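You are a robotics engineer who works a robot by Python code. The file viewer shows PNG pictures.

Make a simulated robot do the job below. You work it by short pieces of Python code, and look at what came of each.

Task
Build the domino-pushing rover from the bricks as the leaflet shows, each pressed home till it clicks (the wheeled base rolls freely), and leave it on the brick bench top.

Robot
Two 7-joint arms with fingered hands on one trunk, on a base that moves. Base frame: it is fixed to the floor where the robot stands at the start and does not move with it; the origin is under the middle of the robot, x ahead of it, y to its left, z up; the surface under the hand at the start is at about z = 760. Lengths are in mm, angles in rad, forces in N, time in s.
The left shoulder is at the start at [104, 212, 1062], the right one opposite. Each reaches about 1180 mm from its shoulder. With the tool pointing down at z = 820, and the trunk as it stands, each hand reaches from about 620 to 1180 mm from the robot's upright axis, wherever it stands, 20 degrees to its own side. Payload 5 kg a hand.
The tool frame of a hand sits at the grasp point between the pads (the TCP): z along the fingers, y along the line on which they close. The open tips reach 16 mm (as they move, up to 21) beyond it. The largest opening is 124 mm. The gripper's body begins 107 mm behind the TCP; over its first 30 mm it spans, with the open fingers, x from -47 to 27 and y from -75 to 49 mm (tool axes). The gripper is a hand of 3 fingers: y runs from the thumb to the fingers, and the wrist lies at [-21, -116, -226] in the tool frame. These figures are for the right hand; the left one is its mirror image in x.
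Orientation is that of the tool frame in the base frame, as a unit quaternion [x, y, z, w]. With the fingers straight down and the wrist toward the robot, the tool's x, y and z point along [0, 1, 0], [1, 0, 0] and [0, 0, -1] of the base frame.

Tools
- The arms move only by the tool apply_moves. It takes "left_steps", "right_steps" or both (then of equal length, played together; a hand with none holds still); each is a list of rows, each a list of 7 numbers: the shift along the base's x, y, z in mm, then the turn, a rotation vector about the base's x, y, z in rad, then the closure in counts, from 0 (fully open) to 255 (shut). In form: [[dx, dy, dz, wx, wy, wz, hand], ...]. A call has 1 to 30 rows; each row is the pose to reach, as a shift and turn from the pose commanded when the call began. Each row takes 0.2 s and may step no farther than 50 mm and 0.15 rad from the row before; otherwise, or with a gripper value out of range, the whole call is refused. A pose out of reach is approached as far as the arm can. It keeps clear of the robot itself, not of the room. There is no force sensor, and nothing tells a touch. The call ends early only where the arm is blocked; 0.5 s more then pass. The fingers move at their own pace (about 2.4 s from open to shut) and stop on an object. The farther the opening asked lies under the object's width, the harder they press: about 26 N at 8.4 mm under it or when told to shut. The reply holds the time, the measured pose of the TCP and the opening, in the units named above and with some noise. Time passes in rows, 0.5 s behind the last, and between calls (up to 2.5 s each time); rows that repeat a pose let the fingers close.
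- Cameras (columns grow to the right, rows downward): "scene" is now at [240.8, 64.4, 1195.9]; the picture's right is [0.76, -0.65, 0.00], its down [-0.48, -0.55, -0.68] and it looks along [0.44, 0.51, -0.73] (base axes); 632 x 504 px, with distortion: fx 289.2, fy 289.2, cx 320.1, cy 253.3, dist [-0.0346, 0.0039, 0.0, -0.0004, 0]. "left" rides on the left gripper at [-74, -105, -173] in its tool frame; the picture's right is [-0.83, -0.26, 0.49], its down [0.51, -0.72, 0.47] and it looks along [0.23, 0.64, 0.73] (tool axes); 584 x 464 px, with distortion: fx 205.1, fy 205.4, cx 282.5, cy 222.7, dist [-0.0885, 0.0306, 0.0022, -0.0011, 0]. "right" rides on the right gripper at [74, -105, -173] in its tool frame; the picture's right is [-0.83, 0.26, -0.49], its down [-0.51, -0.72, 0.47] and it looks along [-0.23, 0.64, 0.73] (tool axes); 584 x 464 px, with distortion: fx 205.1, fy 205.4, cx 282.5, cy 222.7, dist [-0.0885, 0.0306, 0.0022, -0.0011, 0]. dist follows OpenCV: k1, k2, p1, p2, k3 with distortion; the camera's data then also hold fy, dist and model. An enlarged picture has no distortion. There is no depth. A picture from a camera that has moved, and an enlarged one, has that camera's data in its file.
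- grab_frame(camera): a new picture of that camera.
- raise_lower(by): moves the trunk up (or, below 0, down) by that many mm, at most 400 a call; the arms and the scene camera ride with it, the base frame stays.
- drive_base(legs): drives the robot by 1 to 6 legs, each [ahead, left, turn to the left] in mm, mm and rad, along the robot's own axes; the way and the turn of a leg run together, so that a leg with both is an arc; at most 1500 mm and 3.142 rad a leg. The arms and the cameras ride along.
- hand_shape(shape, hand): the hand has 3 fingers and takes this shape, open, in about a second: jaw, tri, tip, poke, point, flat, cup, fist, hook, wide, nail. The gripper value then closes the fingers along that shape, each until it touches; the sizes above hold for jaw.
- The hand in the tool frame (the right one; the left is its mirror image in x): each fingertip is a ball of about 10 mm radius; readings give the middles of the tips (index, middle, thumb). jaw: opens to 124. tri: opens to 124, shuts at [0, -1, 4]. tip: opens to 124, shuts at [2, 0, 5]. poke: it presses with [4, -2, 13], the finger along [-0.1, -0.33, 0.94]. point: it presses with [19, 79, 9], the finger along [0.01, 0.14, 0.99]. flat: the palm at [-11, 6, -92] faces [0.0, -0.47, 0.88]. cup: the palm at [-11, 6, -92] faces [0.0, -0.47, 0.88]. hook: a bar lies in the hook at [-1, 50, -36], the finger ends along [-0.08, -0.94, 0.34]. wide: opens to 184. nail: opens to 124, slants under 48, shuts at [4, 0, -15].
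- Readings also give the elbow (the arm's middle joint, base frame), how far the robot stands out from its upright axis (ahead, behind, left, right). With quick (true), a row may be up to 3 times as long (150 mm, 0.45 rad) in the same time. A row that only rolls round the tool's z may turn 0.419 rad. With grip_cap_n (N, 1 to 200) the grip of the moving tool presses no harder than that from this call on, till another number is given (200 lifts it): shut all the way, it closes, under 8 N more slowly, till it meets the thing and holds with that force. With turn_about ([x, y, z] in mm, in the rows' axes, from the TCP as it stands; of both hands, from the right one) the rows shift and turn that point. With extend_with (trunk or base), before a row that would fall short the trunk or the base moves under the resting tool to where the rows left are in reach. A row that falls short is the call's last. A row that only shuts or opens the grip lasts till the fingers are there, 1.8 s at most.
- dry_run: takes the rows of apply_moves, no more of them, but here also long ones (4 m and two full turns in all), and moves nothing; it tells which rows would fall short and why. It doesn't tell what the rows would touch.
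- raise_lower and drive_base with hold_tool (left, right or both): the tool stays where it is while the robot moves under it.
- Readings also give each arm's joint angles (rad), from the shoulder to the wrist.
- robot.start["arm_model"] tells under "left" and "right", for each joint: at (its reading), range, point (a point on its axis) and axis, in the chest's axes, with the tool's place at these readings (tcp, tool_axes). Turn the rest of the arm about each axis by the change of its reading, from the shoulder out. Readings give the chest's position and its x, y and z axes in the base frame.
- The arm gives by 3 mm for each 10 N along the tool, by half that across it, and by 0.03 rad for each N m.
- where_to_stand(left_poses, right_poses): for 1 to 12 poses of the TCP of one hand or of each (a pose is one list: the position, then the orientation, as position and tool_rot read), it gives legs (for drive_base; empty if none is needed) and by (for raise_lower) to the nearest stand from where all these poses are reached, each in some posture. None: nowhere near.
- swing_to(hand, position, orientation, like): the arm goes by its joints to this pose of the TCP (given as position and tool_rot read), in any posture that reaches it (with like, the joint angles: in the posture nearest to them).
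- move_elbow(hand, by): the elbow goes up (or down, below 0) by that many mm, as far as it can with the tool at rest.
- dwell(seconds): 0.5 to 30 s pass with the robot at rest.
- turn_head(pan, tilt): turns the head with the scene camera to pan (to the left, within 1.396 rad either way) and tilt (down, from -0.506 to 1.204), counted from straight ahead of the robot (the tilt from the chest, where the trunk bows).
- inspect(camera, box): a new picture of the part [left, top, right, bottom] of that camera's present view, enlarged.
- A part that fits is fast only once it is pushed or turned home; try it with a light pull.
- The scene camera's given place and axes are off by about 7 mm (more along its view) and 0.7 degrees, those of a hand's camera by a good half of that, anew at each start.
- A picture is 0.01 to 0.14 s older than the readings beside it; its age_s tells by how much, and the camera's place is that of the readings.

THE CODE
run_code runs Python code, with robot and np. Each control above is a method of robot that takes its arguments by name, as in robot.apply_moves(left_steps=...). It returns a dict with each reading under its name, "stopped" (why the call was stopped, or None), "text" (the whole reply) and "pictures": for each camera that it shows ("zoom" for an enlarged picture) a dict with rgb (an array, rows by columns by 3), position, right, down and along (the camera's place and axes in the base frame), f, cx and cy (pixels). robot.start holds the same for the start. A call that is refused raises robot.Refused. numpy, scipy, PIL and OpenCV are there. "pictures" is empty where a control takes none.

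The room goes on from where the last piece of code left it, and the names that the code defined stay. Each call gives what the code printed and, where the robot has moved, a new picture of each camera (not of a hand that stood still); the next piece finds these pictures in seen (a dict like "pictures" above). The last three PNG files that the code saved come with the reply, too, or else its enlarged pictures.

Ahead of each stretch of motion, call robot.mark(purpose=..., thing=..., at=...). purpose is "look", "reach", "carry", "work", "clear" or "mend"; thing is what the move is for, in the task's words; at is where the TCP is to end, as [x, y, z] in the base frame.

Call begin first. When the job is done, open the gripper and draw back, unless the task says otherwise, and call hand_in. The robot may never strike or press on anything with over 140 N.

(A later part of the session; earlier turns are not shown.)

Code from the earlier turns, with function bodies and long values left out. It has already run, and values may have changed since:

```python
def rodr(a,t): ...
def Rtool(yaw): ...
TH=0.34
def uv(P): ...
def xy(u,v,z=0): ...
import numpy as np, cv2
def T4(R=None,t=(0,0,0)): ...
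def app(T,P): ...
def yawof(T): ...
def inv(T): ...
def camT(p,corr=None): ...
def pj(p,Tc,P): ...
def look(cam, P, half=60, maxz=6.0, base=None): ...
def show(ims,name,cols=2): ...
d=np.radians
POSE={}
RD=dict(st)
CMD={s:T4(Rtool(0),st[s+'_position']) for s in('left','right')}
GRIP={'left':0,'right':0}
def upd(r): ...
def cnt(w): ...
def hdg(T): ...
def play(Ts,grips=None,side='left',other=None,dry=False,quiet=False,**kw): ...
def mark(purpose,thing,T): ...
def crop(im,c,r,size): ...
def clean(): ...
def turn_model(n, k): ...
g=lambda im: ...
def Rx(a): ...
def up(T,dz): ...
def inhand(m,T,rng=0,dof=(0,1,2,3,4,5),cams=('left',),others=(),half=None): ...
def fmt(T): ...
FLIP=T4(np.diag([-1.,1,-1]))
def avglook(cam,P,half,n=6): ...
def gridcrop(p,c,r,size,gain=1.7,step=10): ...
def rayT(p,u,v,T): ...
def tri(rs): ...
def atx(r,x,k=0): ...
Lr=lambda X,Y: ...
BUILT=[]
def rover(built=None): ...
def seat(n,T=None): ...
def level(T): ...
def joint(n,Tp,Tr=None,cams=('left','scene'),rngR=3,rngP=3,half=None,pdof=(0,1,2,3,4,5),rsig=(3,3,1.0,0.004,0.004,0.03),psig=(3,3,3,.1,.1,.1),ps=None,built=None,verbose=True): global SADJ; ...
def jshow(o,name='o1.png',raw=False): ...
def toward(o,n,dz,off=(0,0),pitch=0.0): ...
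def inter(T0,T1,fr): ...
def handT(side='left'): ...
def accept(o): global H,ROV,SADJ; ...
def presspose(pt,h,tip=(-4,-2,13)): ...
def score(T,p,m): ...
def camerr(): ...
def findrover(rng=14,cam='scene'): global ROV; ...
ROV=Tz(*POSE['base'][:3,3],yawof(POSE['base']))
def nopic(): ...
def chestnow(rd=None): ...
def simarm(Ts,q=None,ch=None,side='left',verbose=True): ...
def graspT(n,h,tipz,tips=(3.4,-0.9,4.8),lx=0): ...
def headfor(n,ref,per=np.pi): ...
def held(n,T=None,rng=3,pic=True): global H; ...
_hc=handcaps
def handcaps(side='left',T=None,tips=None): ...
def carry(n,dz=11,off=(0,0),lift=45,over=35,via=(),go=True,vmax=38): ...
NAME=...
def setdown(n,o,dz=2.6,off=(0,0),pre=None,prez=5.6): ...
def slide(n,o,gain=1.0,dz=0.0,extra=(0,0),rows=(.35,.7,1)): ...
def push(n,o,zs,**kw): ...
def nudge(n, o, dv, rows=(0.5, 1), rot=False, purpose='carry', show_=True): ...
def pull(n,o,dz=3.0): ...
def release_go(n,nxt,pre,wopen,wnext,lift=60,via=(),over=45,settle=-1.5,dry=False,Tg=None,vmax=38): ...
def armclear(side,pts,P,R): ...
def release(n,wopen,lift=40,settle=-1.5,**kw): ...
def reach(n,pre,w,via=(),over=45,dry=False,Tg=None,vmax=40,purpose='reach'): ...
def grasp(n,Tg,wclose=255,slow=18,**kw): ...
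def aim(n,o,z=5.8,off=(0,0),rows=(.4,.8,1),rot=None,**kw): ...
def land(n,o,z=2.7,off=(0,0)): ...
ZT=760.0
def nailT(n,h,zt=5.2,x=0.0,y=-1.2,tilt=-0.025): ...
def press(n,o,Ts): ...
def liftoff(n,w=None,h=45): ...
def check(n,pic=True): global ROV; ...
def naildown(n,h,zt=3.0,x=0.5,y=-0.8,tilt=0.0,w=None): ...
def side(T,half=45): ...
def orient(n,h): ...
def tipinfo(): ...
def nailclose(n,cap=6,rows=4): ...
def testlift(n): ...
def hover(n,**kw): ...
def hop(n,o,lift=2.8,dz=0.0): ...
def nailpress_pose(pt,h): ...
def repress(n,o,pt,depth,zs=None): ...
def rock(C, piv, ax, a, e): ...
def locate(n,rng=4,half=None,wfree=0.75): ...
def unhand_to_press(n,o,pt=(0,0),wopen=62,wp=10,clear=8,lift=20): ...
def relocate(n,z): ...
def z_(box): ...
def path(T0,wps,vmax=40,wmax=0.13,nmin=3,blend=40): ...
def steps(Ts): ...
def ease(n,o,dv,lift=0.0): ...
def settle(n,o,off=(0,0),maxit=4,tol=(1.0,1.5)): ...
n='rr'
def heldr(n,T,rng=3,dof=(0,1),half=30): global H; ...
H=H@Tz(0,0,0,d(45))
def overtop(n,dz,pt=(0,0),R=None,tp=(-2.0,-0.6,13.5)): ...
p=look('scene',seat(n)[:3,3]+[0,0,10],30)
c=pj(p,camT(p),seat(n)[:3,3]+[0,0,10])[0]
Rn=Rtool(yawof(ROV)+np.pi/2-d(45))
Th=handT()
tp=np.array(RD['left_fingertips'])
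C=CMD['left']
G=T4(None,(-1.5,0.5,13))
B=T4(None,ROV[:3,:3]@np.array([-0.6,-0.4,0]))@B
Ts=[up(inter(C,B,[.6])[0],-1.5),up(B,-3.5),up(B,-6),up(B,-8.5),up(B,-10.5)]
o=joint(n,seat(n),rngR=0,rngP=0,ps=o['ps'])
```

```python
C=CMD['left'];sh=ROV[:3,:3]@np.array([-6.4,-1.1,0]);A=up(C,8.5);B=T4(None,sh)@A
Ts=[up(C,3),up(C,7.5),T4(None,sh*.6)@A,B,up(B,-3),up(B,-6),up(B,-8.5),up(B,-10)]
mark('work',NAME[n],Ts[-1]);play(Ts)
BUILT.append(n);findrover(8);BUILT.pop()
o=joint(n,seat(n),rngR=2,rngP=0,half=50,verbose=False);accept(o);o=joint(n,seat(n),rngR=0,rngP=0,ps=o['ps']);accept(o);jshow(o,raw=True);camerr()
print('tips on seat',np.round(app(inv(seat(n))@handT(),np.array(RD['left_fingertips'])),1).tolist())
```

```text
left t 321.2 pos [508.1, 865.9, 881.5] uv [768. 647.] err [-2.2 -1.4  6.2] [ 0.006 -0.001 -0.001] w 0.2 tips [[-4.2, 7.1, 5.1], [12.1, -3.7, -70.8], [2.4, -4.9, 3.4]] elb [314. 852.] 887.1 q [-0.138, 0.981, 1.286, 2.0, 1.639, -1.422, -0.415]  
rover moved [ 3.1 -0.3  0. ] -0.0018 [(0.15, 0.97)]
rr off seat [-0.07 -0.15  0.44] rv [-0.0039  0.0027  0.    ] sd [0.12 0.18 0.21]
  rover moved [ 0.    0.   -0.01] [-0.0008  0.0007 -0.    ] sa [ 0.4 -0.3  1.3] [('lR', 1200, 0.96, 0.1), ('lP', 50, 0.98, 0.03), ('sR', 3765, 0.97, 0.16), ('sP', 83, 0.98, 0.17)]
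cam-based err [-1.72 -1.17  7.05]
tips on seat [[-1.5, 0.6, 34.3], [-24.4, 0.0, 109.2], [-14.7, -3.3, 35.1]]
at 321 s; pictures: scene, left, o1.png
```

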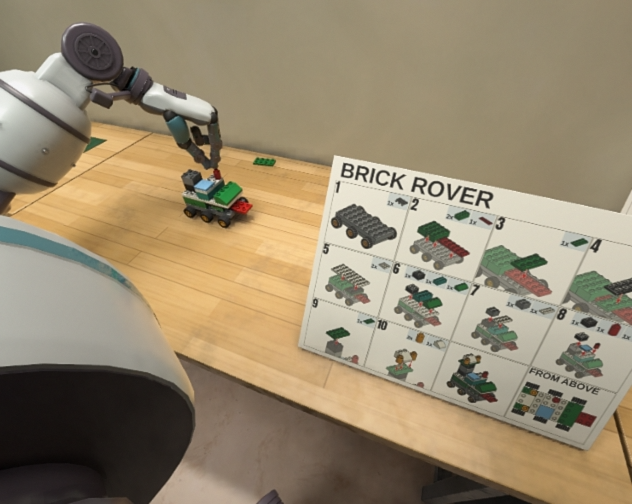

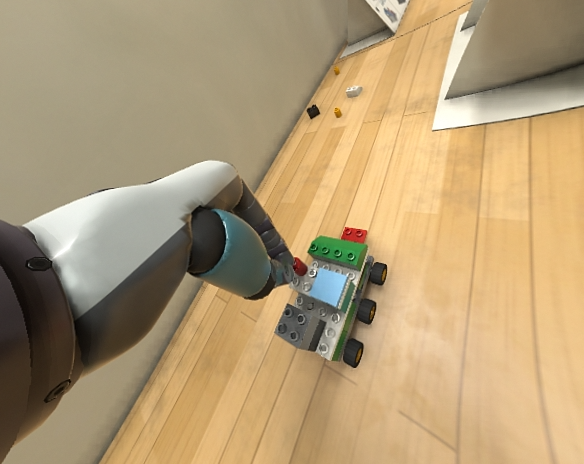

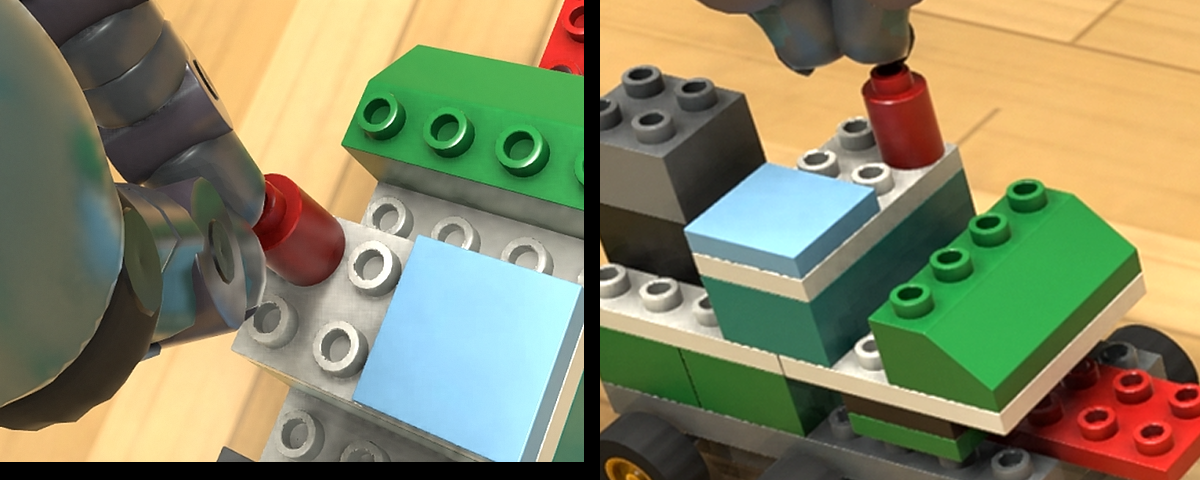

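```python
for k in range(3):
    o=joint(n,seat(n),rngR=0,rngP=0,half=(40,50,60)[k],verbose=False);print(fmt(o['E']),o['q'])
p=look('scene',seat(n)[:3,3]+[0,0,10],30);c=pj(p,camT(p),seat(n)[:3,3]+[0,0,8])[0]
a=look('left',seat(n)[:3,3]+[0,0,4],22);c2=pj(a,camT(a),seat(n)[:3,3]+[0,0,4])[0]
show([crop(p['rgb'],c,60,560),crop(g(a['rgb']),c2,130,560)],'o1.png')
```

```text
[-0.09 -0.15  0.43] rv [-0.0049  0.0041  0.0002] [('lR', 1241, 0.97, 0.1), ('lP', 50, 0.98, 0.03), ('sR', 3758, 0.97, 0.16), ('sP', 83, 0.98, 0.17)]
[-0.08 -0.15  0.44] rv [-0.0055  0.0036  0.0002] [('lR', 1242, 0.97, 0.1), ('lP', 49, 0.96, 0.02), ('sR', 3765, 0.97, 0.16), ('sP', 82, 0.96, 0.16)]
[-0.09 -0.11  0.42] rv [-0.0056  0.0023  0.0006] [('lR', 1524, 0.96, 0.11), ('lP', 48, 0.94, 0.03), ('sR', 3770, 0.97, 0.16), ('sP', 84, 0.97, 0.17)]
at 321 s; pictures: o1.png
```

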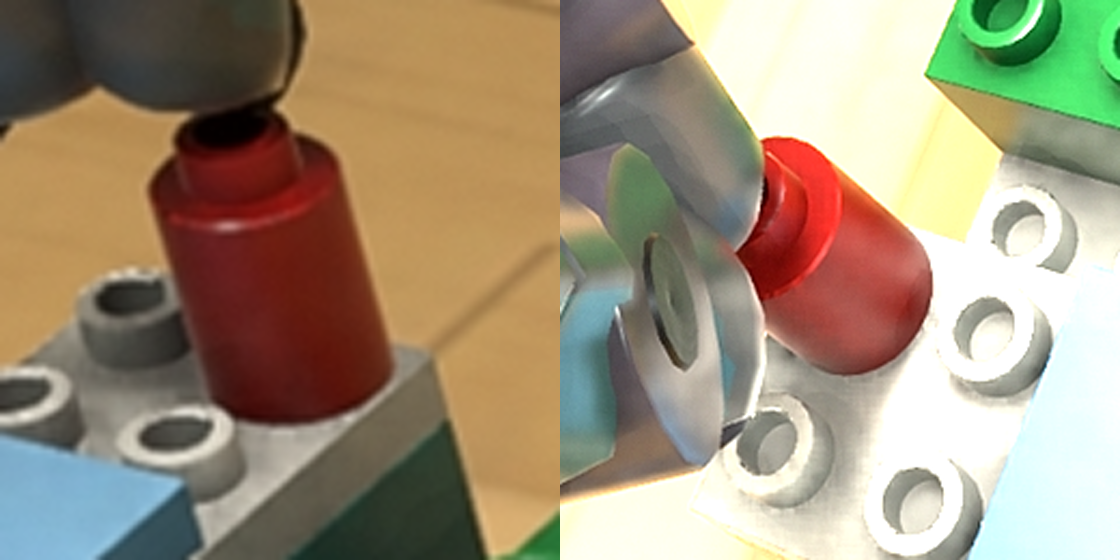

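```python
liftoff(n,None,h=36);o=check(n);BUILT.append(n)
tj=np.array([[-8.8,34.1,4.2],[15.8,34.1,5.4],[-0.4,-35.3,4.1]])
print([(np.round(c[0],0).tolist(),np.round(c[1],0).tolist(),c[2]) for c in _hc('left',np.eye(4),tj)])
print(uv(POSE['kB'][:3,3]),uv(POSE['gp2'][:3,3]),uv(ROV[:3,3]))
```

```text
rover moved [-0.5 -0.   0. ] -0.0008 [(0.16, 0.97)]
rr off seat [-0.08 -0.14 -0.17] rv [-0.0046  0.0006  0.    ] sd [0.15 0.26 0.18]
  rover moved [-0.   -0.01  0.03] [ 0.0007 -0.0006 -0.    ] sa [ 0.7 -0.3  1.3] [('lR', 1835, 0.96, 0.11), ('lP', 98, 0.97, 0.05), ('sR', 3762, 0.97, 0.17), ('sP', 94, 0.97, 0.14)]
[([-9.0, 34.0, 4.0], [-9.0, 36.0, -17.0], 10.8), ([-9.0, 36.0, -17.0], [-12.0, 36.0, -17.0], 12.5), ([-9.0, 36.0, -17.0], [-9.0, 43.0, -48.0], 12.0), ([-9.0, 43.0, -48.0], [-9.0, 32.0, -100.0], 14), ([16.0, 34.0, 5.0], [16.0, 36.0, -16.0], 10.8), ([16.0, 36.0, -16.0], [13.0, 36.0, -16.0], 12.5), ([16.0, 36.0, -16.0], [16.0, 43.0, -48.0], 12.0), ([16.0, 43.0, -48.0], [16.0, 32.0, -100.0], 14), ([-0.0, -35.0, 4.0], [-0.0, -51.0, -19.0], 11.0), ([-3.0, -51.0, -19.0], [3.0, -51.0, -19.0], 13.5), ([-0.0, -51.0, -19.0], [2.0, -59.0, -52.0], 12.5), ([2.0, -59.0, -52.0], [2.0, -57.0, -60.0], 17), ([2.0, -55.0, -74.0], [4.0, -42.0, -105.0], 22), ([0.0, -30.0, -120.0], [0.0, 25.0, -100.0], 26)]
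[989.85483999 165.27208464] [998.71367443 649.9743391 ] [746.12002788 645.90155075]
at 323 s; pictures: scene, left, o1.png
```

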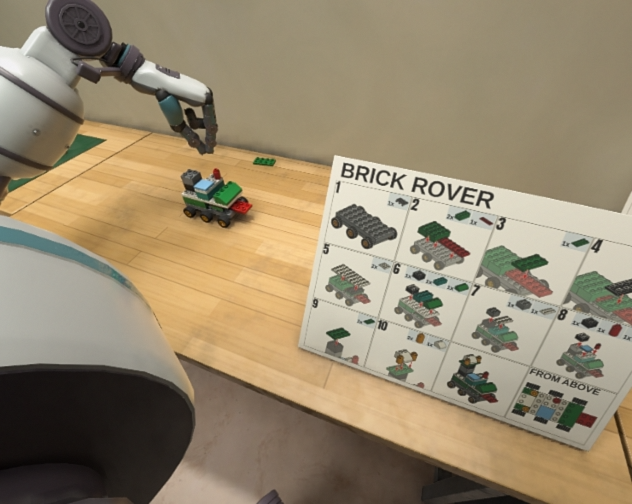

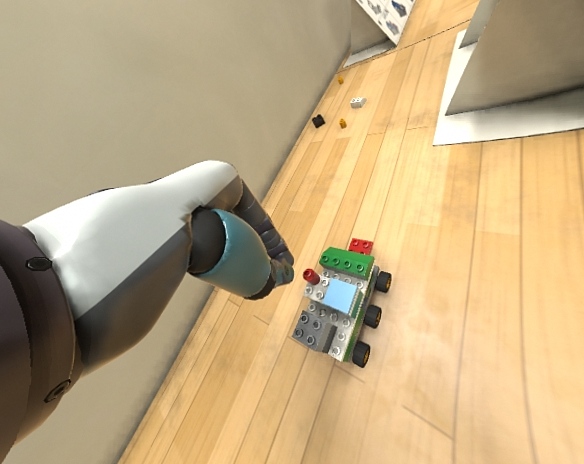

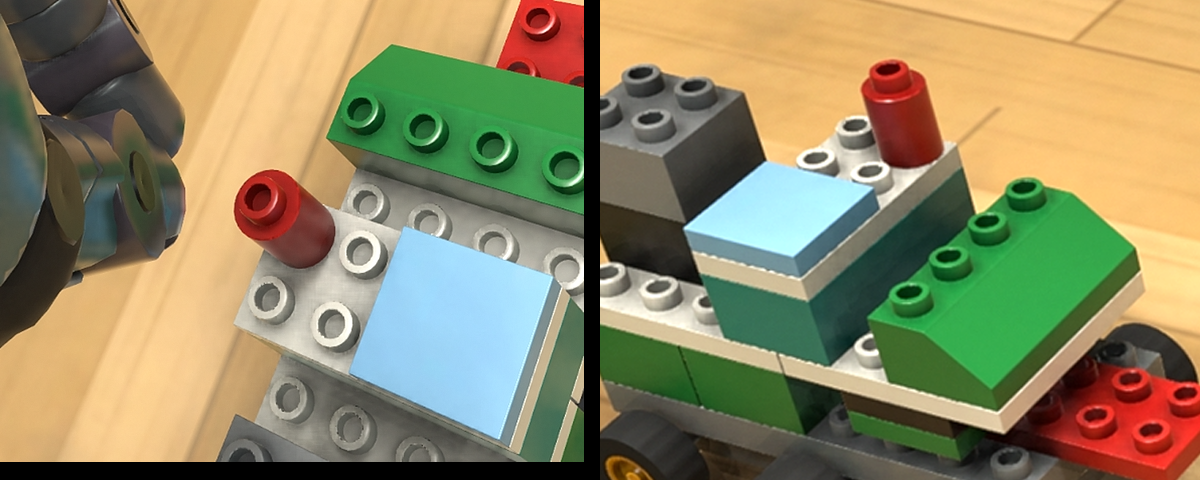

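```python
n='kB';h=headfor(n,-52,np.pi/2);print(np.degrees(h-TH))
a=look('left',xy(1020,165,760),90);
def drawuv(a,lines):
    im=g(a['rgb']).copy()
    for (u0,v0,u1,v1,z),col in lines:
        P=np.array([xy(u0+(u1-u0)*t,v0+(v1-v0)*t,z) for t in np.linspace(0,1,40)]);q=pj(a,camT(a),P)
        for x,y in q:cv2.circle(im,(int(x),int(y)),1,col,-1)
    return im
show([drawuv(a,[((1047,0,1047,400,760),(255,0,0)),((1037,0,1037,400,760),(0,0,255))])],'o1.png')
def tiltu(T,a,piv):
    # lean the top of the hand away from the wall
    ax=xy(0,1,0)-xy(0,0,0);return T4(None,piv)@T4(rodr(ax,-a))@T4(None,-piv)@T
def wallclear(T,tips):
    cs=_hc('left',T,tips);w=app(T,(21,-116,-226))
    return round(1047-max(max(uv(c[0])[0],uv(c[1])[0])+c[2] for c in cs),1),round(1047-uv(w)[0]-50,1)
Tg=graspT(n,h,14.5,tips=(3.2,-1.2,4.8));Tg=tiltu(Tg,0.07,POSE[n][:3,3]+[0,0,14.5]);print(wallclear(Tg,tj),np.round(app(Tg,tj)[:,2]-760,1))
du=xy(1,0,0)-xy(0,0,0);pre=T4(None,-8*du)@up(Tg,40)
Ts=path(CMD['left'],[T4(None,-45*du+xy(0,60,0)-xy(0,0,0))@up(pre,55),pre],vmax=42,wmax=0.135,blend=60);steps(Ts);S=simarm(Ts+[Tg]);play(Ts+[Tg],dry=True)
print([round(uv(s[1][5])[0]) for s in S],[round(uv(s[1][3])[0]) for s in S])
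```

```text
-52.420613037660274
(np.float64(9.8), np.float64(79.1)) [15.9 16.1 13.5]
max step 39.3 0.011 rows 16
sim: end elbow [683. 610.] 1153 lowest elbow over bench 901 leaflet clear 104 err 0.0 q [-0.52  2.17  0.88  1.65  1.52 -0.54  0.3 ]
17 rows: every row is in reach
left fingertips at the last pose, as now bent (base frame): [[881.0, 475.0, 774.0], [876.0, 492.0, 850.0], [874.0, 487.0, 775.0]]
[697, 709, 723, 738, 753, 768, 783, 797, 812, 827, 842, 857, 873, 892, 906, 910, 918] [335, 348, 369, 391, 416, 443, 472, 502, 532, 561, 589, 614, 637, 657, 671, 675, 683]
at 323 s; pictures: scene, o1.png
```

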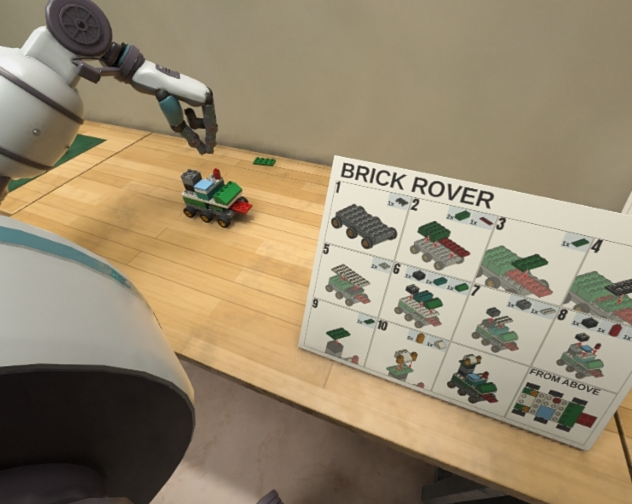

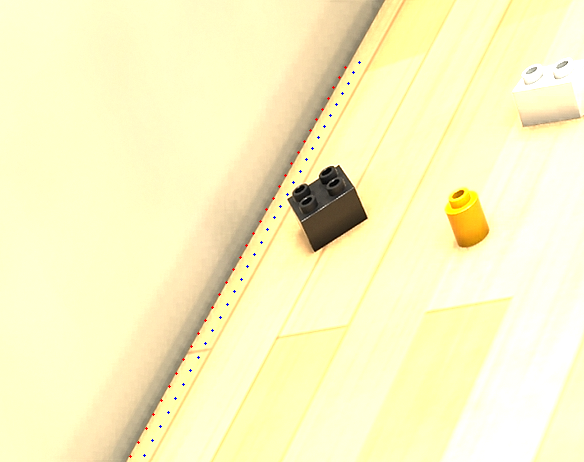

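```python
orient(n,h);mark('reach',NAME[n],Tg);r=robot.hand_shape(shape='jaw',hand='left');upd(r);GRIP['left']=0
play(Ts,cnt(45));locate(n)
```

```text
left t 327.6 pos [869.0, 480.9, 818.0] uv [980. 164.] err [-0.5  1.1 -1.2] [ 0.002  0.002 -0.   ] w 44.9 tips [[-8.8, 31.8, 5.0], [16.1, 32.2, 5.0], [-0.4, -34.5, 3.9]] elb [677. 623.] 1163.8 q [-0.485, 2.142, 0.922, 1.677, 1.534, -0.616, 0.286]  
kB shift [-0.5 -0.1] 0.004 [(0.07, 0.99)] free z 0.7
at 328 s; pictures: scene, left, o1.png
```

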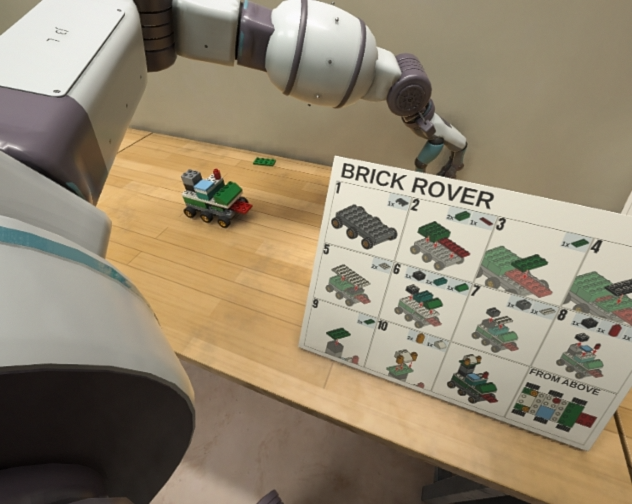

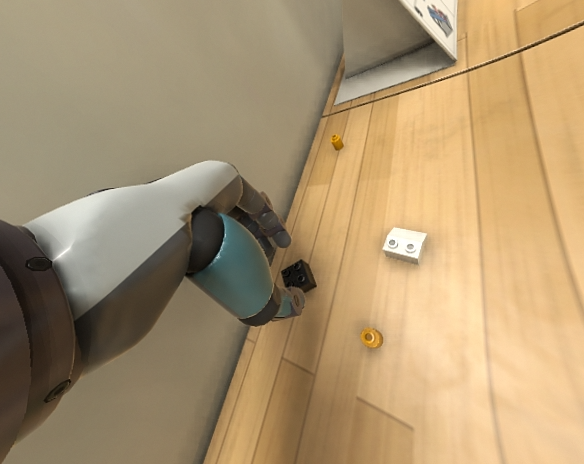

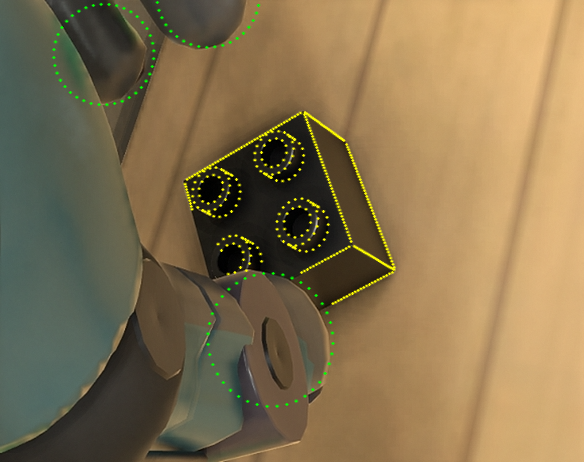

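```python
for m_ in('ws','oA','oB'):locate(m_,half=36,wfree=0)
h=headfor(n,-52,np.pi/2);Tg=graspT(n,h,14.8,tips=(3.2,-1.2,4.8));Tg=tiltu(Tg,0.07,POSE[n][:3,3]+[0,0,14.5])
T=grasp(n,Tg,slow=27);camerr();print(np.round(app(inv(H),np.array(RD['left_fingertips'])),1))
```

```text
ws shift [-1.4 -0.1] 0.002 [(0.1, 0.76)] free z 2.6
oA shift [-0.3 -0. ] 0.0 [(0.07, 1.0)] free z 1.7
oB shift [-0.4  0.2] 0.0 [(0.14, 1.0)] free z -2.7
left t 330.3 pos [875.0, 481.3, 779.6] uv [985. 162.] err [-1.5 -1.1  0.1] [ 0.002  0.003 -0.004] w 25.3 tips [[-8.4, 20.0, 4.2], [16.9, 21.0, 4.3], [-0.1, -24.9, 2.3]] elb [686. 612.] 1149.0 q [-0.538, 2.161, 0.901, 1.649, 1.503, -0.553, 0.302]  
kB world [875.54 488.53 758.96] rv [ 0.0214  0.0121 -2.1735] in hand [ 4.15 -2.99 20.42] rv [ 0.0389 -0.0369  0.0284] [(0.05, 0.96)]
cam-based err [-1.99  0.53 -0.25]
[[ 12.5  22.7  16.6]
 [-12.8  23.   17.5]
 [  5.5 -22.5  17.1]]
at 330 s; pictures: scene, left, o1.png
```

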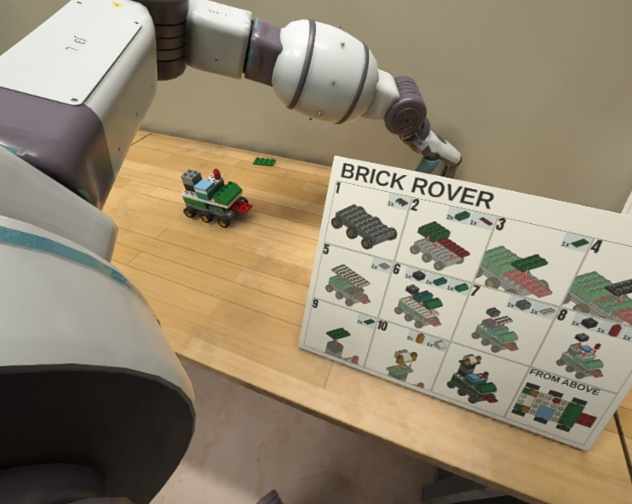

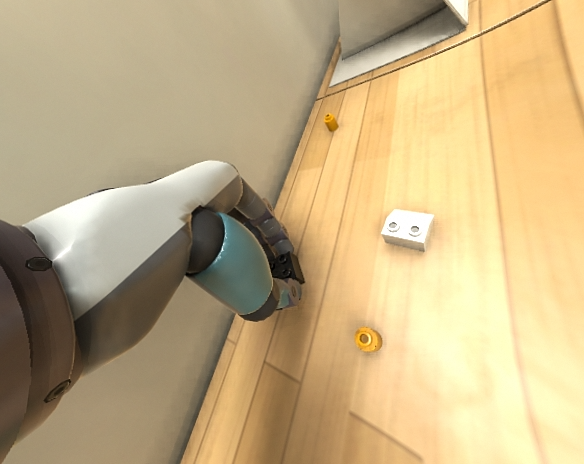

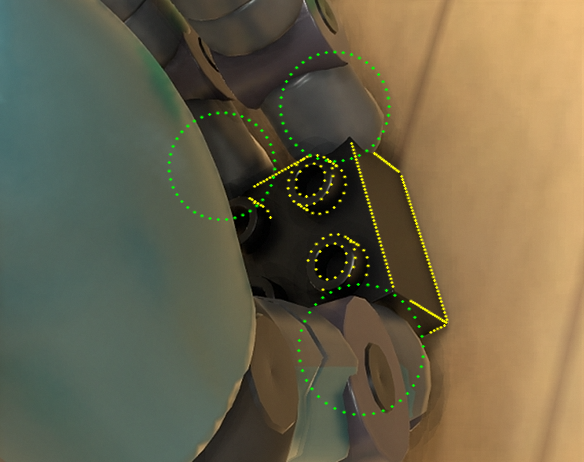

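```python
hov=seat(n)@T4(None,(0,0,8.5))@inv(H);C=CMD['left']
v1=T4(None,-22*du+xy(0,20,0)-xy(0,0,0))@up(C,70);v2=up(inter(v1,up(hov,30),[.55])[0],22)
Ts=path(C,[v1,v2,up(hov,30),hov],vmax=42,wmax=0.13,blend=45);Ts=Ts[:-1]+inter(Ts[-2],Ts[-1],[.7,1]);steps(Ts);S=simarm(Ts)
for T_ in Ts[::2]:print(np.round(uv((T_@H)[:3,3])),round((T_@H)[2,3]),end='; ')
assert min(s[3] for s in S)>50
mark('carry',NAME[n],hov);play(Ts);o=joint(n,handT()@H,rngR=4);accept(o);jshow(o);print(fmt(H@FLIP))
```

```text
max step 41.4 0.069 rows 19
sim: end elbow [288. 841.] 855 lowest elbow over bench 884 leaflet clear 92 err 0.0 q [-0.09  0.89  1.31  2.23  1.07 -1.58  0.37]
[987. 170.] 769; [964. 198.] 826; [932. 269.] 846; [900. 344.] 862; [867. 419.] 878; [834. 495.] 888; [801. 571.] 891; [768. 646.] 894; [747. 694.] 875; [747. 694.] 865; left t 334.4 pos [476.9, 896.7, 885.2] uv [749. 686.] err [ 0.1 -2.8 -0.4] [0.004 0.001 0.004] w 24.8 tips [[-8.4, 20.0, 4.2], [14.9, 21.9, 4.1], [-0.1, -24.9, 2.3]] elb [288. 843.] 857.5 q [-0.112, 0.897, 1.321, 2.232, 1.075, -1.573, 0.386]  
kB off seat [ 1.13 -0.82  9.12] rv [-0.0015 -0.003  -0.0059] sd [0.14 0.22 0.2 ]
  rover moved [-1.01 -2.14 -0.49] [ 0.0011 -0.0008  0.0005] sa [-1.5  0.2  0.8] [('lR', 1432, 0.98, 0.09), ('lP', 158, 0.92, 0.07), ('sR', 3734, 0.96, 0.16), ('sP', 234, 0.89, 0.14)]
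[ 3.87 -3.18 19.65] rv [ 0.0388 -0.044   0.0385]
at 334 s; pictures: scene, left, o1.png
```

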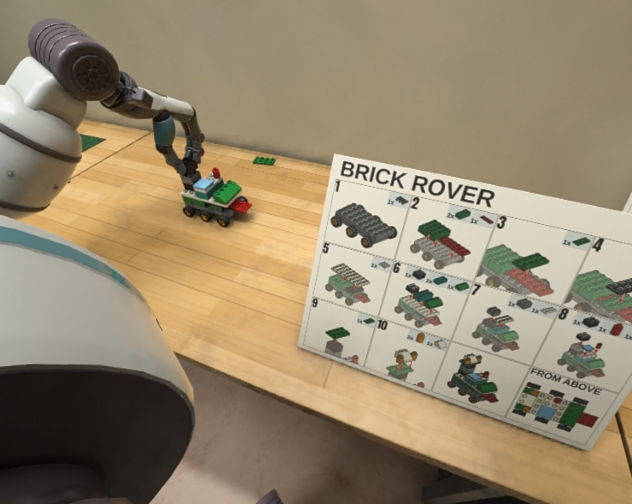

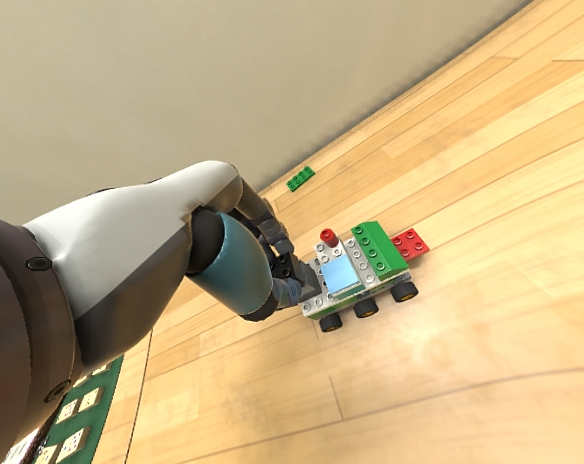

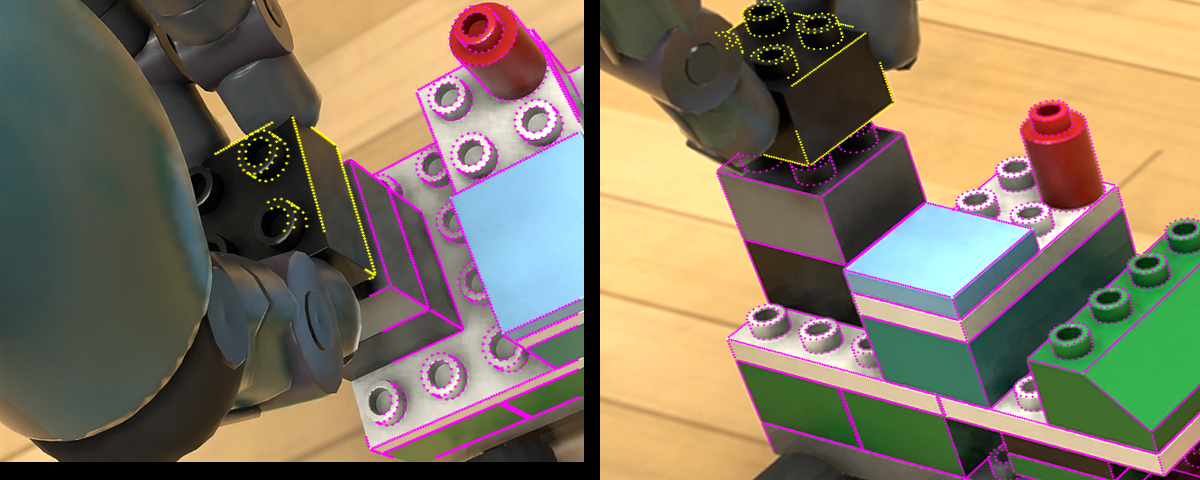

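```python
o=settle(n,o)
```

```text
left t 335.2 pos [475.6, 898.8, 883.1] uv [748. 689.] err [-1.6 -2.   0.7] [0.004 0.001 0.004] w 23.8 tips [[-8.4, 20.0, 4.2], [14.9, 21.9, 4.1], [-0.1, -24.9, 2.3]] elb [283. 841.] 855.1 q [-0.112, 0.892, 1.319, 2.232, 1.073, -1.567, 0.38]  
kB off seat [-0.   -1.02  6.41] rv [ 0.0032 -0.0012  0.0009] sd [0.15 0.21 0.2 ]
  rover moved [1.47 0.9  0.02] [-0.0001 -0.0007  0.0001] sa [-0.1 -1.   0.7] [('lR', 1450, 0.97, 0.08), ('lP', 209, 0.94, 0.08), ('sR', 3711, 0.97, 0.16), ('sP', 239, 0.85, 0.15)]
{'cmd': array([-1.13,  0.82, -3.22]), 'act': array([-1.13, -0.2 , -2.7 ]), 'dread': array([-1.27, -1.4 ,  1.12]), 'rot': False}
left t 336.1 pos [477.4, 901.1, 880.2] uv [751. 690.] err [-0.8 -0.   1.6] [ 0.006 -0.     0.001] w 23.8 tips [[-8.4, 20.0, 4.2], [14.9, 21.9, 4.1], [-0.1, -24.9, 2.3]] elb [283. 842.] 856.9 q [-0.112, 0.888, 1.312, 2.227, 1.068, -1.559, 0.377]  
kB off seat [-1.31  0.31  4.32] rv [ 0.001  -0.0023  0.001 ] sd [0.15 0.21 0.2 ]
  rover moved [-0.32  0.1   0.33] [ 0.0016 -0.0004 -0.0002] sa [-0.5 -0.2  1.4] [('lR', 1501, 0.97, 0.09), ('lP', 208, 0.94, 0.08), ('sR', 3706, 0.97, 0.16), ('sP', 249, 0.86, 0.13)]
{'cmd': array([ 0.  ,  1.02, -3.71]), 'act': array([-1.31,  1.32, -2.09]), 'land': True}
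at 336 s; pictures: scene, left, o1.png
```

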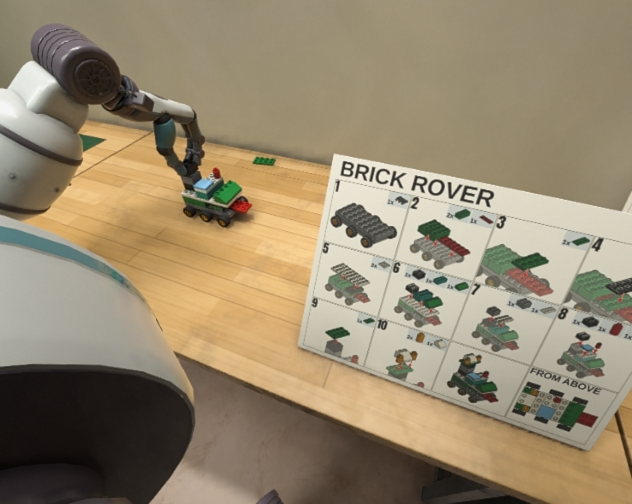

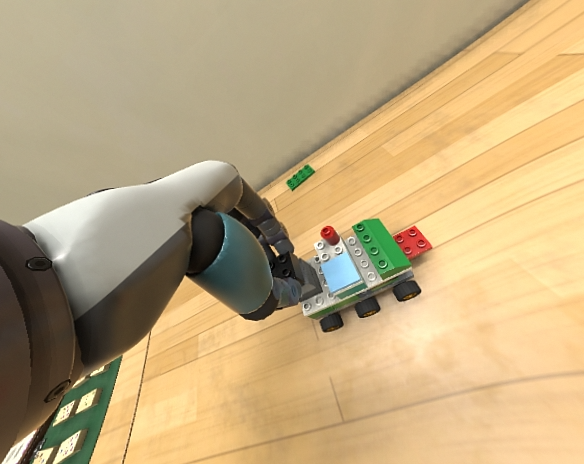

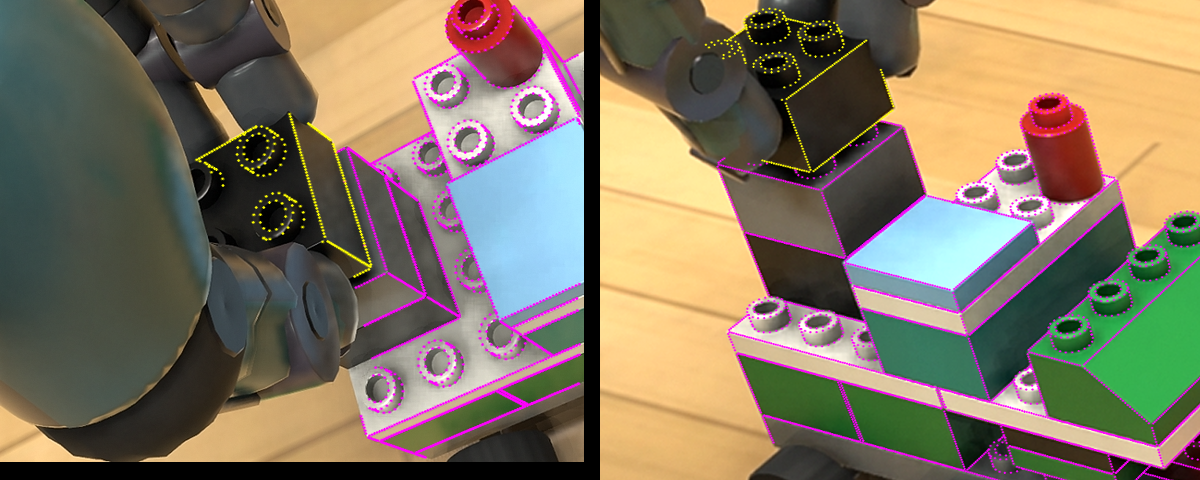

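```python
o=hop(n,o,lift=3.2,dz=0.0);camerr()
```

```text
left t 337.2 pos [477.8, 898.4, 879.9] uv [750. 688.] err [-0.5 -1.4  1.3] [ 0.006 -0.     0.003] w 23.7 tips [[-8.4, 20.0, 4.2], [14.9, 21.9, 4.1], [-0.1, -24.9, 2.3]] elb [284. 844.] 854.9 q [-0.112, 0.89, 1.311, 2.229, 1.066, -1.56, 0.382]  
kB off seat [-0.33  0.8   4.34] rv [-0.0052  0.0055  0.0038] sd [0.16 0.21 0.2 ]
  rover moved [ 1.55  1.55 -0.54] [ 0.0019 -0.0009 -0.0024] sa [ 1.1 -0.6  0.8] [('lR', 1442, 0.98, 0.09), ('lP', 206, 0.93, 0.08), ('sR', 3691, 0.97, 0.16), ('sP', 237, 0.83, 0.12)]
{'cmd': array([ 1.31, -0.31]), 'act': array([0.97, 0.5 , 0.02]), 'hop': True}
cam-based err [ 0.14 -0.78  0.84]
at 337 s; pictures: scene, o1.png
```

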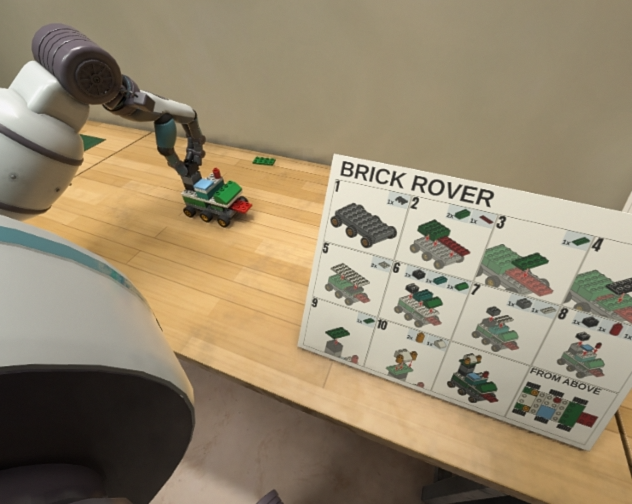

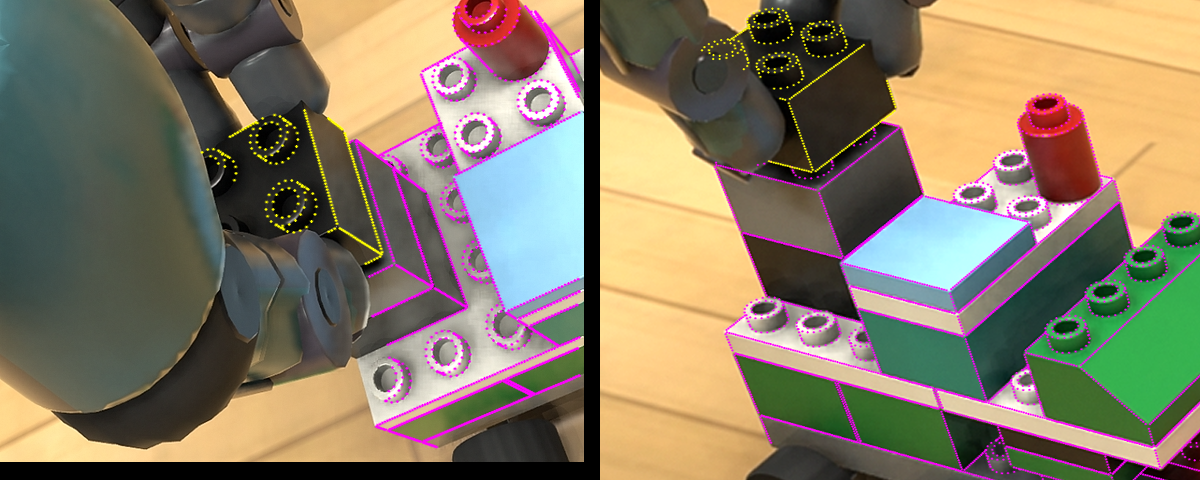

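```python
o=nudge(n,o,(0.2,-1.1,-0.3),purpose='work');camerr()
```

```text
left t 337.7 pos [476.4, 898.3, 878.6] uv [749. 688.] err [-0.9 -1.   0.3] [ 0.003 -0.001  0.005] w 23.7 tips [[-8.4, 20.0, 4.2], [14.9, 21.9, 4.1], [-0.1, -24.9, 2.3]] elb [283. 841.] 854.3 q [-0.112, 0.888, 1.312, 2.231, 1.068, -1.56, 0.38]  
kB off seat [ 0.28 -0.14  3.49] rv [0.0021 0.0058 0.0024] sd [0.16 0.22 0.2 ]
  rover moved [-1.34 -0.49  1.09] [ 0.0014 -0.0003 -0.0008] sa [ 0.9 -0.3  1.6] [('lR', 1483, 0.98, 0.08), ('lP', 201, 0.93, 0.11), ('sR', 3664, 0.97, 0.15), ('sP', 242, 0.84, 0.14)]
{'cmd': array([ 0.2, -1.1, -0.3]), 'act': array([ 0.61, -0.94, -0.85]), 'dread': array([-0.54, -0.26, -1.  ]), 'rot': False}
cam-based err [-0.47 -0.18  1.75]
at 338 s; pictures: scene, o1.png
```

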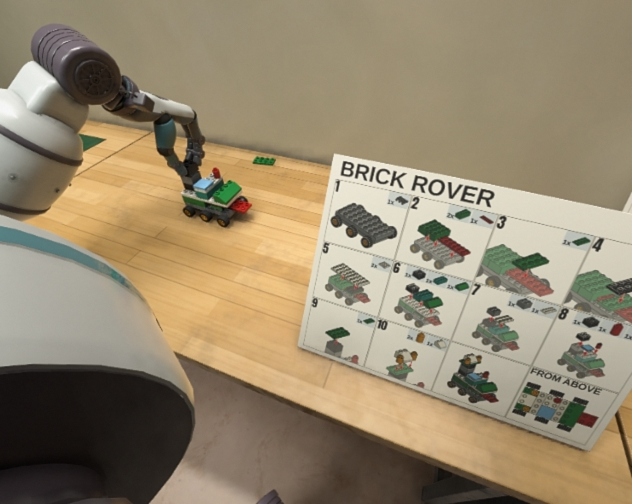

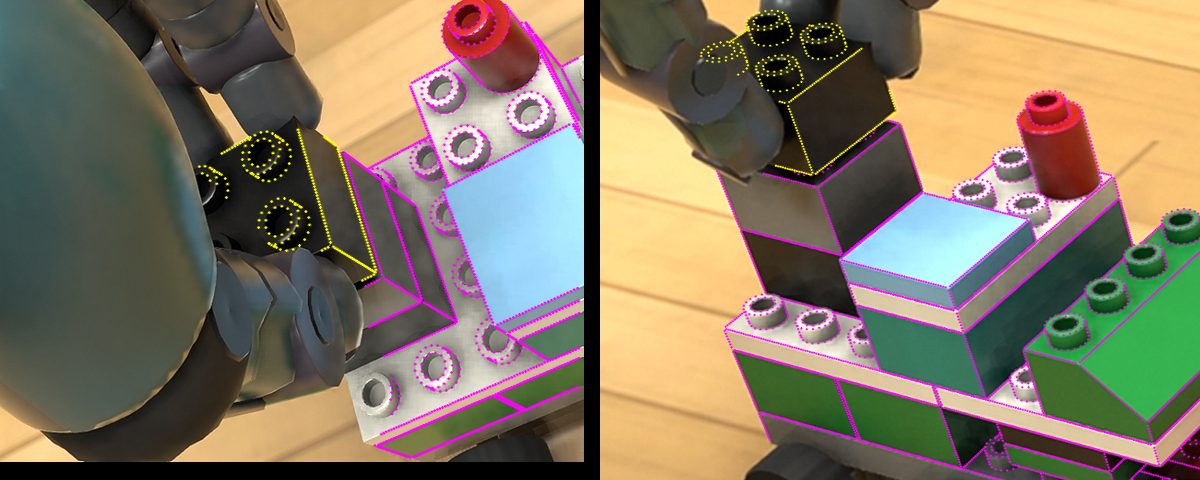

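```python
o=push(n,o,(-2,-5,-8,-11,-12.5));tipinfo()
if abs(o['E'][2,3])<0.35:
    Tn,o2=pull(n,o,3.5);jshow(o2,raw=True)
```

```text
left t 338.8 pos [476.4, 899.1, 875.1] uv [749. 689.] err [-0.9 -0.2  9.3] [ 0.008 -0.004  0.002] w 24.0 tips [[-8.4, 20.0, 4.2], [14.9, 21.9, 4.1], [-0.1, -24.9, 2.3]] elb [281. 840.] 852.7 q [-0.112, 0.88, 1.302, 2.232, 1.059, -1.548, 0.375]  
kB off seat [ 0.18 -0.32  0.33] rv [-0.0032  0.013   0.0038] sd [0.13 0.21 0.2 ]
  rover moved [ 0.51 -1.1  -1.03] [ 0.0017 -0.0005  0.0024] sa [-0.2 -1.2  0.6] [('lR', 1338, 0.97, 0.08), ('lP', 218, 0.95, 0.08), ('sR', 3648, 0.97, 0.16), ('sP', 254, 0.86, 0.15)]
cam-based err [-1.76 -1.05  9.02]
in hand [ 3.94 -3.03 18.53] rv [ 0.0466 -0.0313  0.0281]
index, thumb on part [[12.2, 22.7, 15.0], [5.2, -22.5, 15.1]]
left t 339.9 pos [477.7, 899.1, 875.6] uv [750. 688.] err [ 0.4 -0.2 -2.9] [0.004 0.001 0.003] w 24.0 tips [[-8.4, 20.0, 4.2], [14.9, 21.9, 4.1], [-0.1, -24.9, 2.3]] elb [280. 841.] 851.9 q [-0.11, 0.885, 1.309, 2.231, 1.066, -1.56, 0.379]  
kB off seat [ 0.26 -0.36  0.59] rv [-0.0021  0.0127  0.0014] sd [0.13 0.23 0.21]
  rover moved [-3.18  1.07 -2.24] [0.0017 0.0126 0.0027] sa [ 0.3 -0.2  0.7] [('lR', 1457, 0.97, 0.08), ('lP', 170, 0.95, 0.07), ('sR', 3641, 0.97, 0.16), ('sP', 230, 0.85, 0.14)]
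rover lifted by 0.2
at 340 s; pictures: scene, o1.png
```

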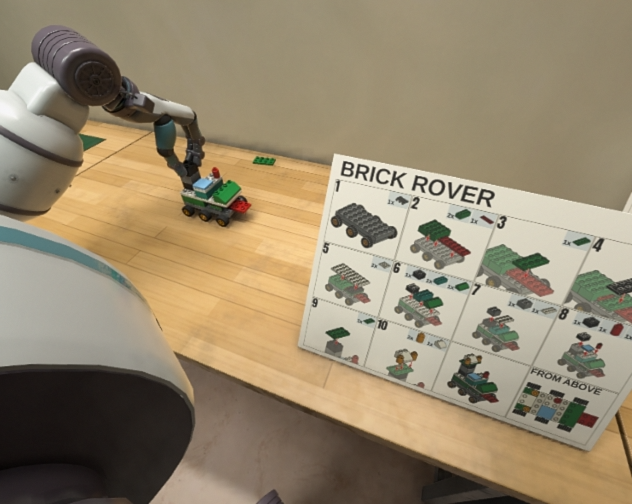

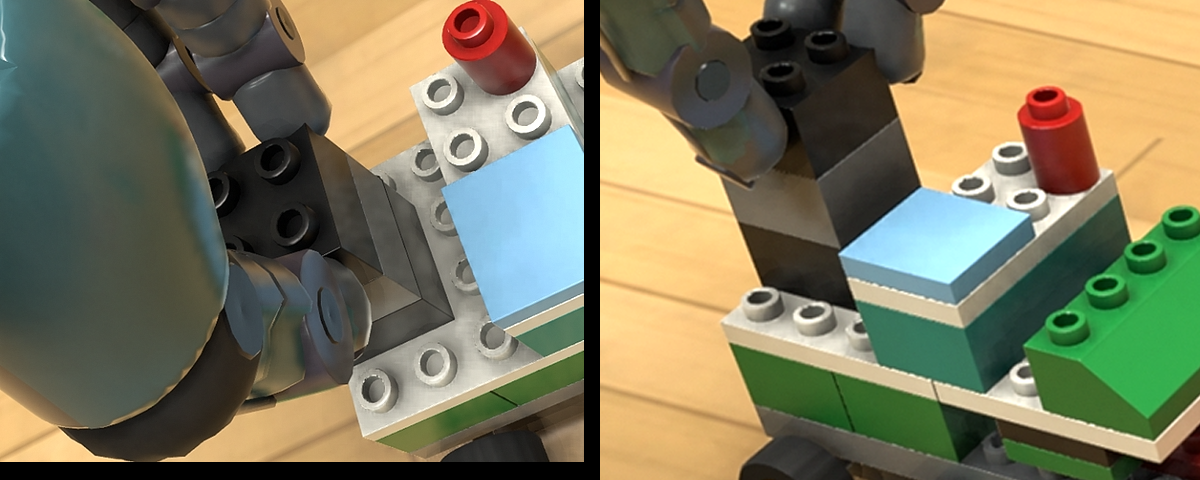

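```python
release(n,48,lift=42,settle=-2.5);o=check(n);BUILT.append(n)
n='gp2';locate(n,wfree=0);print(uv(POSE[n][:3,3]),np.degrees(yawof(POSE[n])-TH))
jshow(o,'o2.png',raw=True)
```

```text
rover moved [ 0.1 -0.2  0. ] 0.0019 [(0.16, 0.97)]
kB off seat [ 0.13 -0.05  0.23] rv [0.0013 0.0063 0.    ] sd [0.11 0.13 0.17]
  rover moved [ 0. -0.  0.] [ 0.0012 -0.0009 -0.0001] sa [ 0.5 -0.5  0.8] [('lR', 1600, 0.96, 0.09), ('lP', 335, 0.93, 0.07), ('sR', 3690, 0.97, 0.17), ('sP', 409, 0.96, 0.15)]
gp2 shift [-0.1 -1.7] -0.003 [(0.13, 0.99)] free z 0.6
[998.10866116 648.41609663] 9.05169852403339
at 342 s; pictures: scene, left, o1.png, o2.png
```

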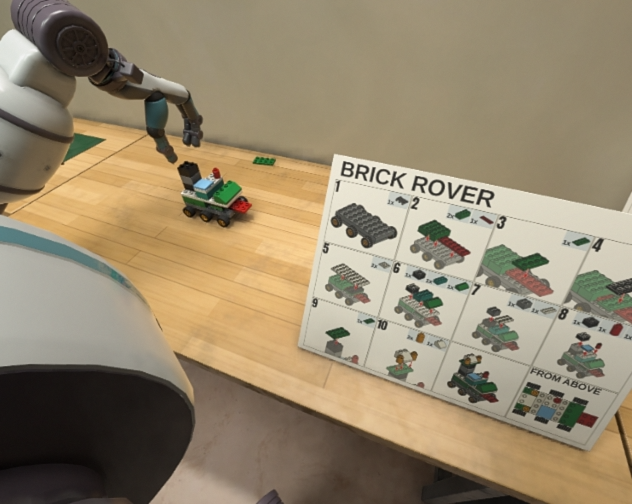

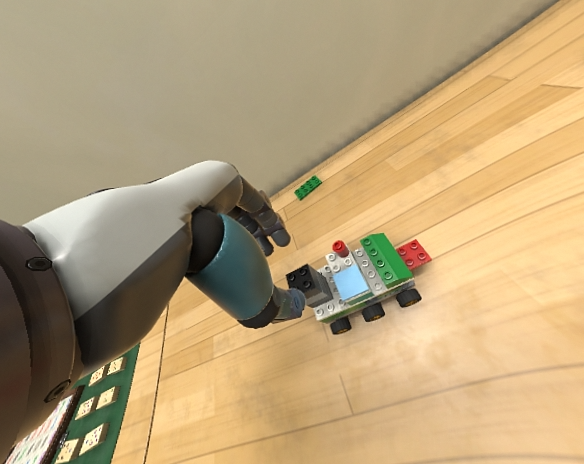

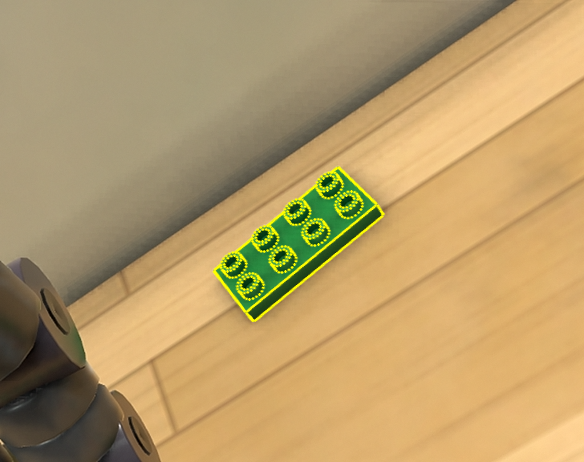

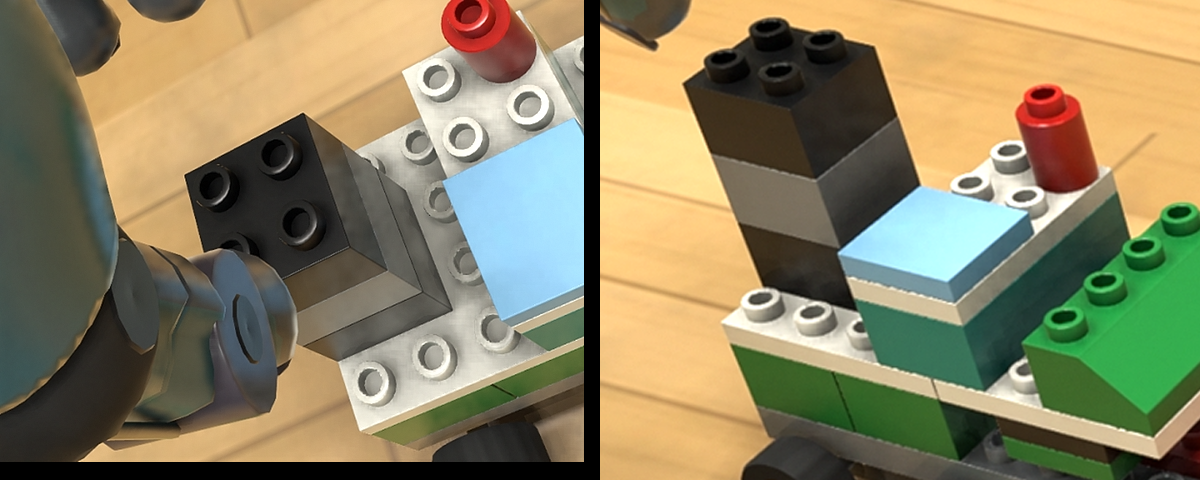

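```python
h=headfor(n,-81);print(np.degrees(h-TH))
def nailT2(n,h,a,zt=2.6,x=-0.8,y=-0.6):
    R=Rtool(h)@rodr([0,1,0],a);P=POSE[n][:3,3].copy();P[2]=ZT;return T4(R,P-R@np.array([x,y,zt]))
for a in(0.15,-0.15):
    Tg=nailT2(n,h,a);print(a,np.round(uv(app(Tg,(21,-116,-226)))),np.round(uv(app(Tg,(37,49,-107)))))
A_=0.15 if uv(app(nailT2(n,h,0.15),(21,-116,-226)))[0]<990 else -0.15
Tg=nailT2(n,h,A_);tn=np.array([[-1.7,37.8,-6.3],[12.7,-4.0,-56.4],[-1.4,-40.3,-7.6]]);print(wallclear(Tg,tn))
pre=T4(None,-5*du)@up(Tg,36)
Ts=path(CMD['left'],[T4(None,-40*du)@up(pre,85),pre],vmax=40,wmax=0.135,blend=60);steps(Ts);S=simarm(Ts+[Tg]);play(Ts+[Tg],dry=True)
for s,T_ in list(zip(S,Ts+[Tg]))[::2]:print(np.round(uv(T_[:3,3])),round(T_[2,3]),np.round(s[0],2),np.round(uv(s[1][3])),round(s[1][3][2]),np.round(uv(s[1][5])),wallclear(T_,tn))
nopic()
```

```text
-80.94830147596662
0.15 [968. 760.] [1027.  603.]
-0.15 [1035.  771.] [1059.  608.]
(np.float64(25.0), np.float64(29.5))
max step 35.9 0.134 rows 15
sim: end elbow [534. 801.] 1070 lowest elbow over bench 891 leaflet clear 266 err 0.0 q [-0.19  1.63  0.63  1.22  2.32 -1.1  -1.51]
16 rows: every row is in reach
left fingertips at the last pose, as now bent (base frame): [[735.0, 910.0, 756.0], [756.0, 922.0, 759.0], [708.0, 975.0, 759.0]]
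[755. 688.] 917 [-0.1   0.95  1.37  2.2   1.14 -1.61  0.36] [306. 848.] 873 [631. 704.] (np.float64(231.2), np.float64(366.7))
[789. 681.] 911 [-0.09  0.99  1.32  2.1   1.24 -1.51  0.12] [326. 849.] 883 [669. 721.] (np.float64(200.5), np.float64(328.1))
[827. 673.] 905 [-0.07  1.06  1.25  1.96  1.39 -1.43 -0.17] [355. 851.] 901 [720. 739.] (np.float64(166.9), np.float64(277.6))
[865. 666.] 899 [-0.04  1.16  1.17  1.81  1.55 -1.39 -0.47] [391. 850.] 926 [777. 752.] (np.float64(134.6), np.float64(220.9))
[904. 658.] 892 [-0.02  1.27  1.06  1.64  1.72 -1.37 -0.78] [432. 845.] 961 [838. 760.] (np.float64(105.1), np.float64(159.2))
[942. 650.] 883 [-0.    1.42  0.92  1.45  1.92 -1.37 -1.11] [476. 833.] 1010 [902. 761.] (np.float64(77.6), np.float64(95.5))
[977. 648.] 834 [-0.06  1.53  0.76  1.31  2.11 -1.26 -1.33] [507. 818.] 1047 [946. 760.] (np.float64(46.4), np.float64(50.9))
[994. 648.] 799 [-0.13  1.59  0.68  1.25  2.23 -1.17 -1.43] [524. 808.] 1064 [963. 760.] (np.float64(30.0), np.float64(34.5))
at 342 s; pictures: scene, o1.png
```

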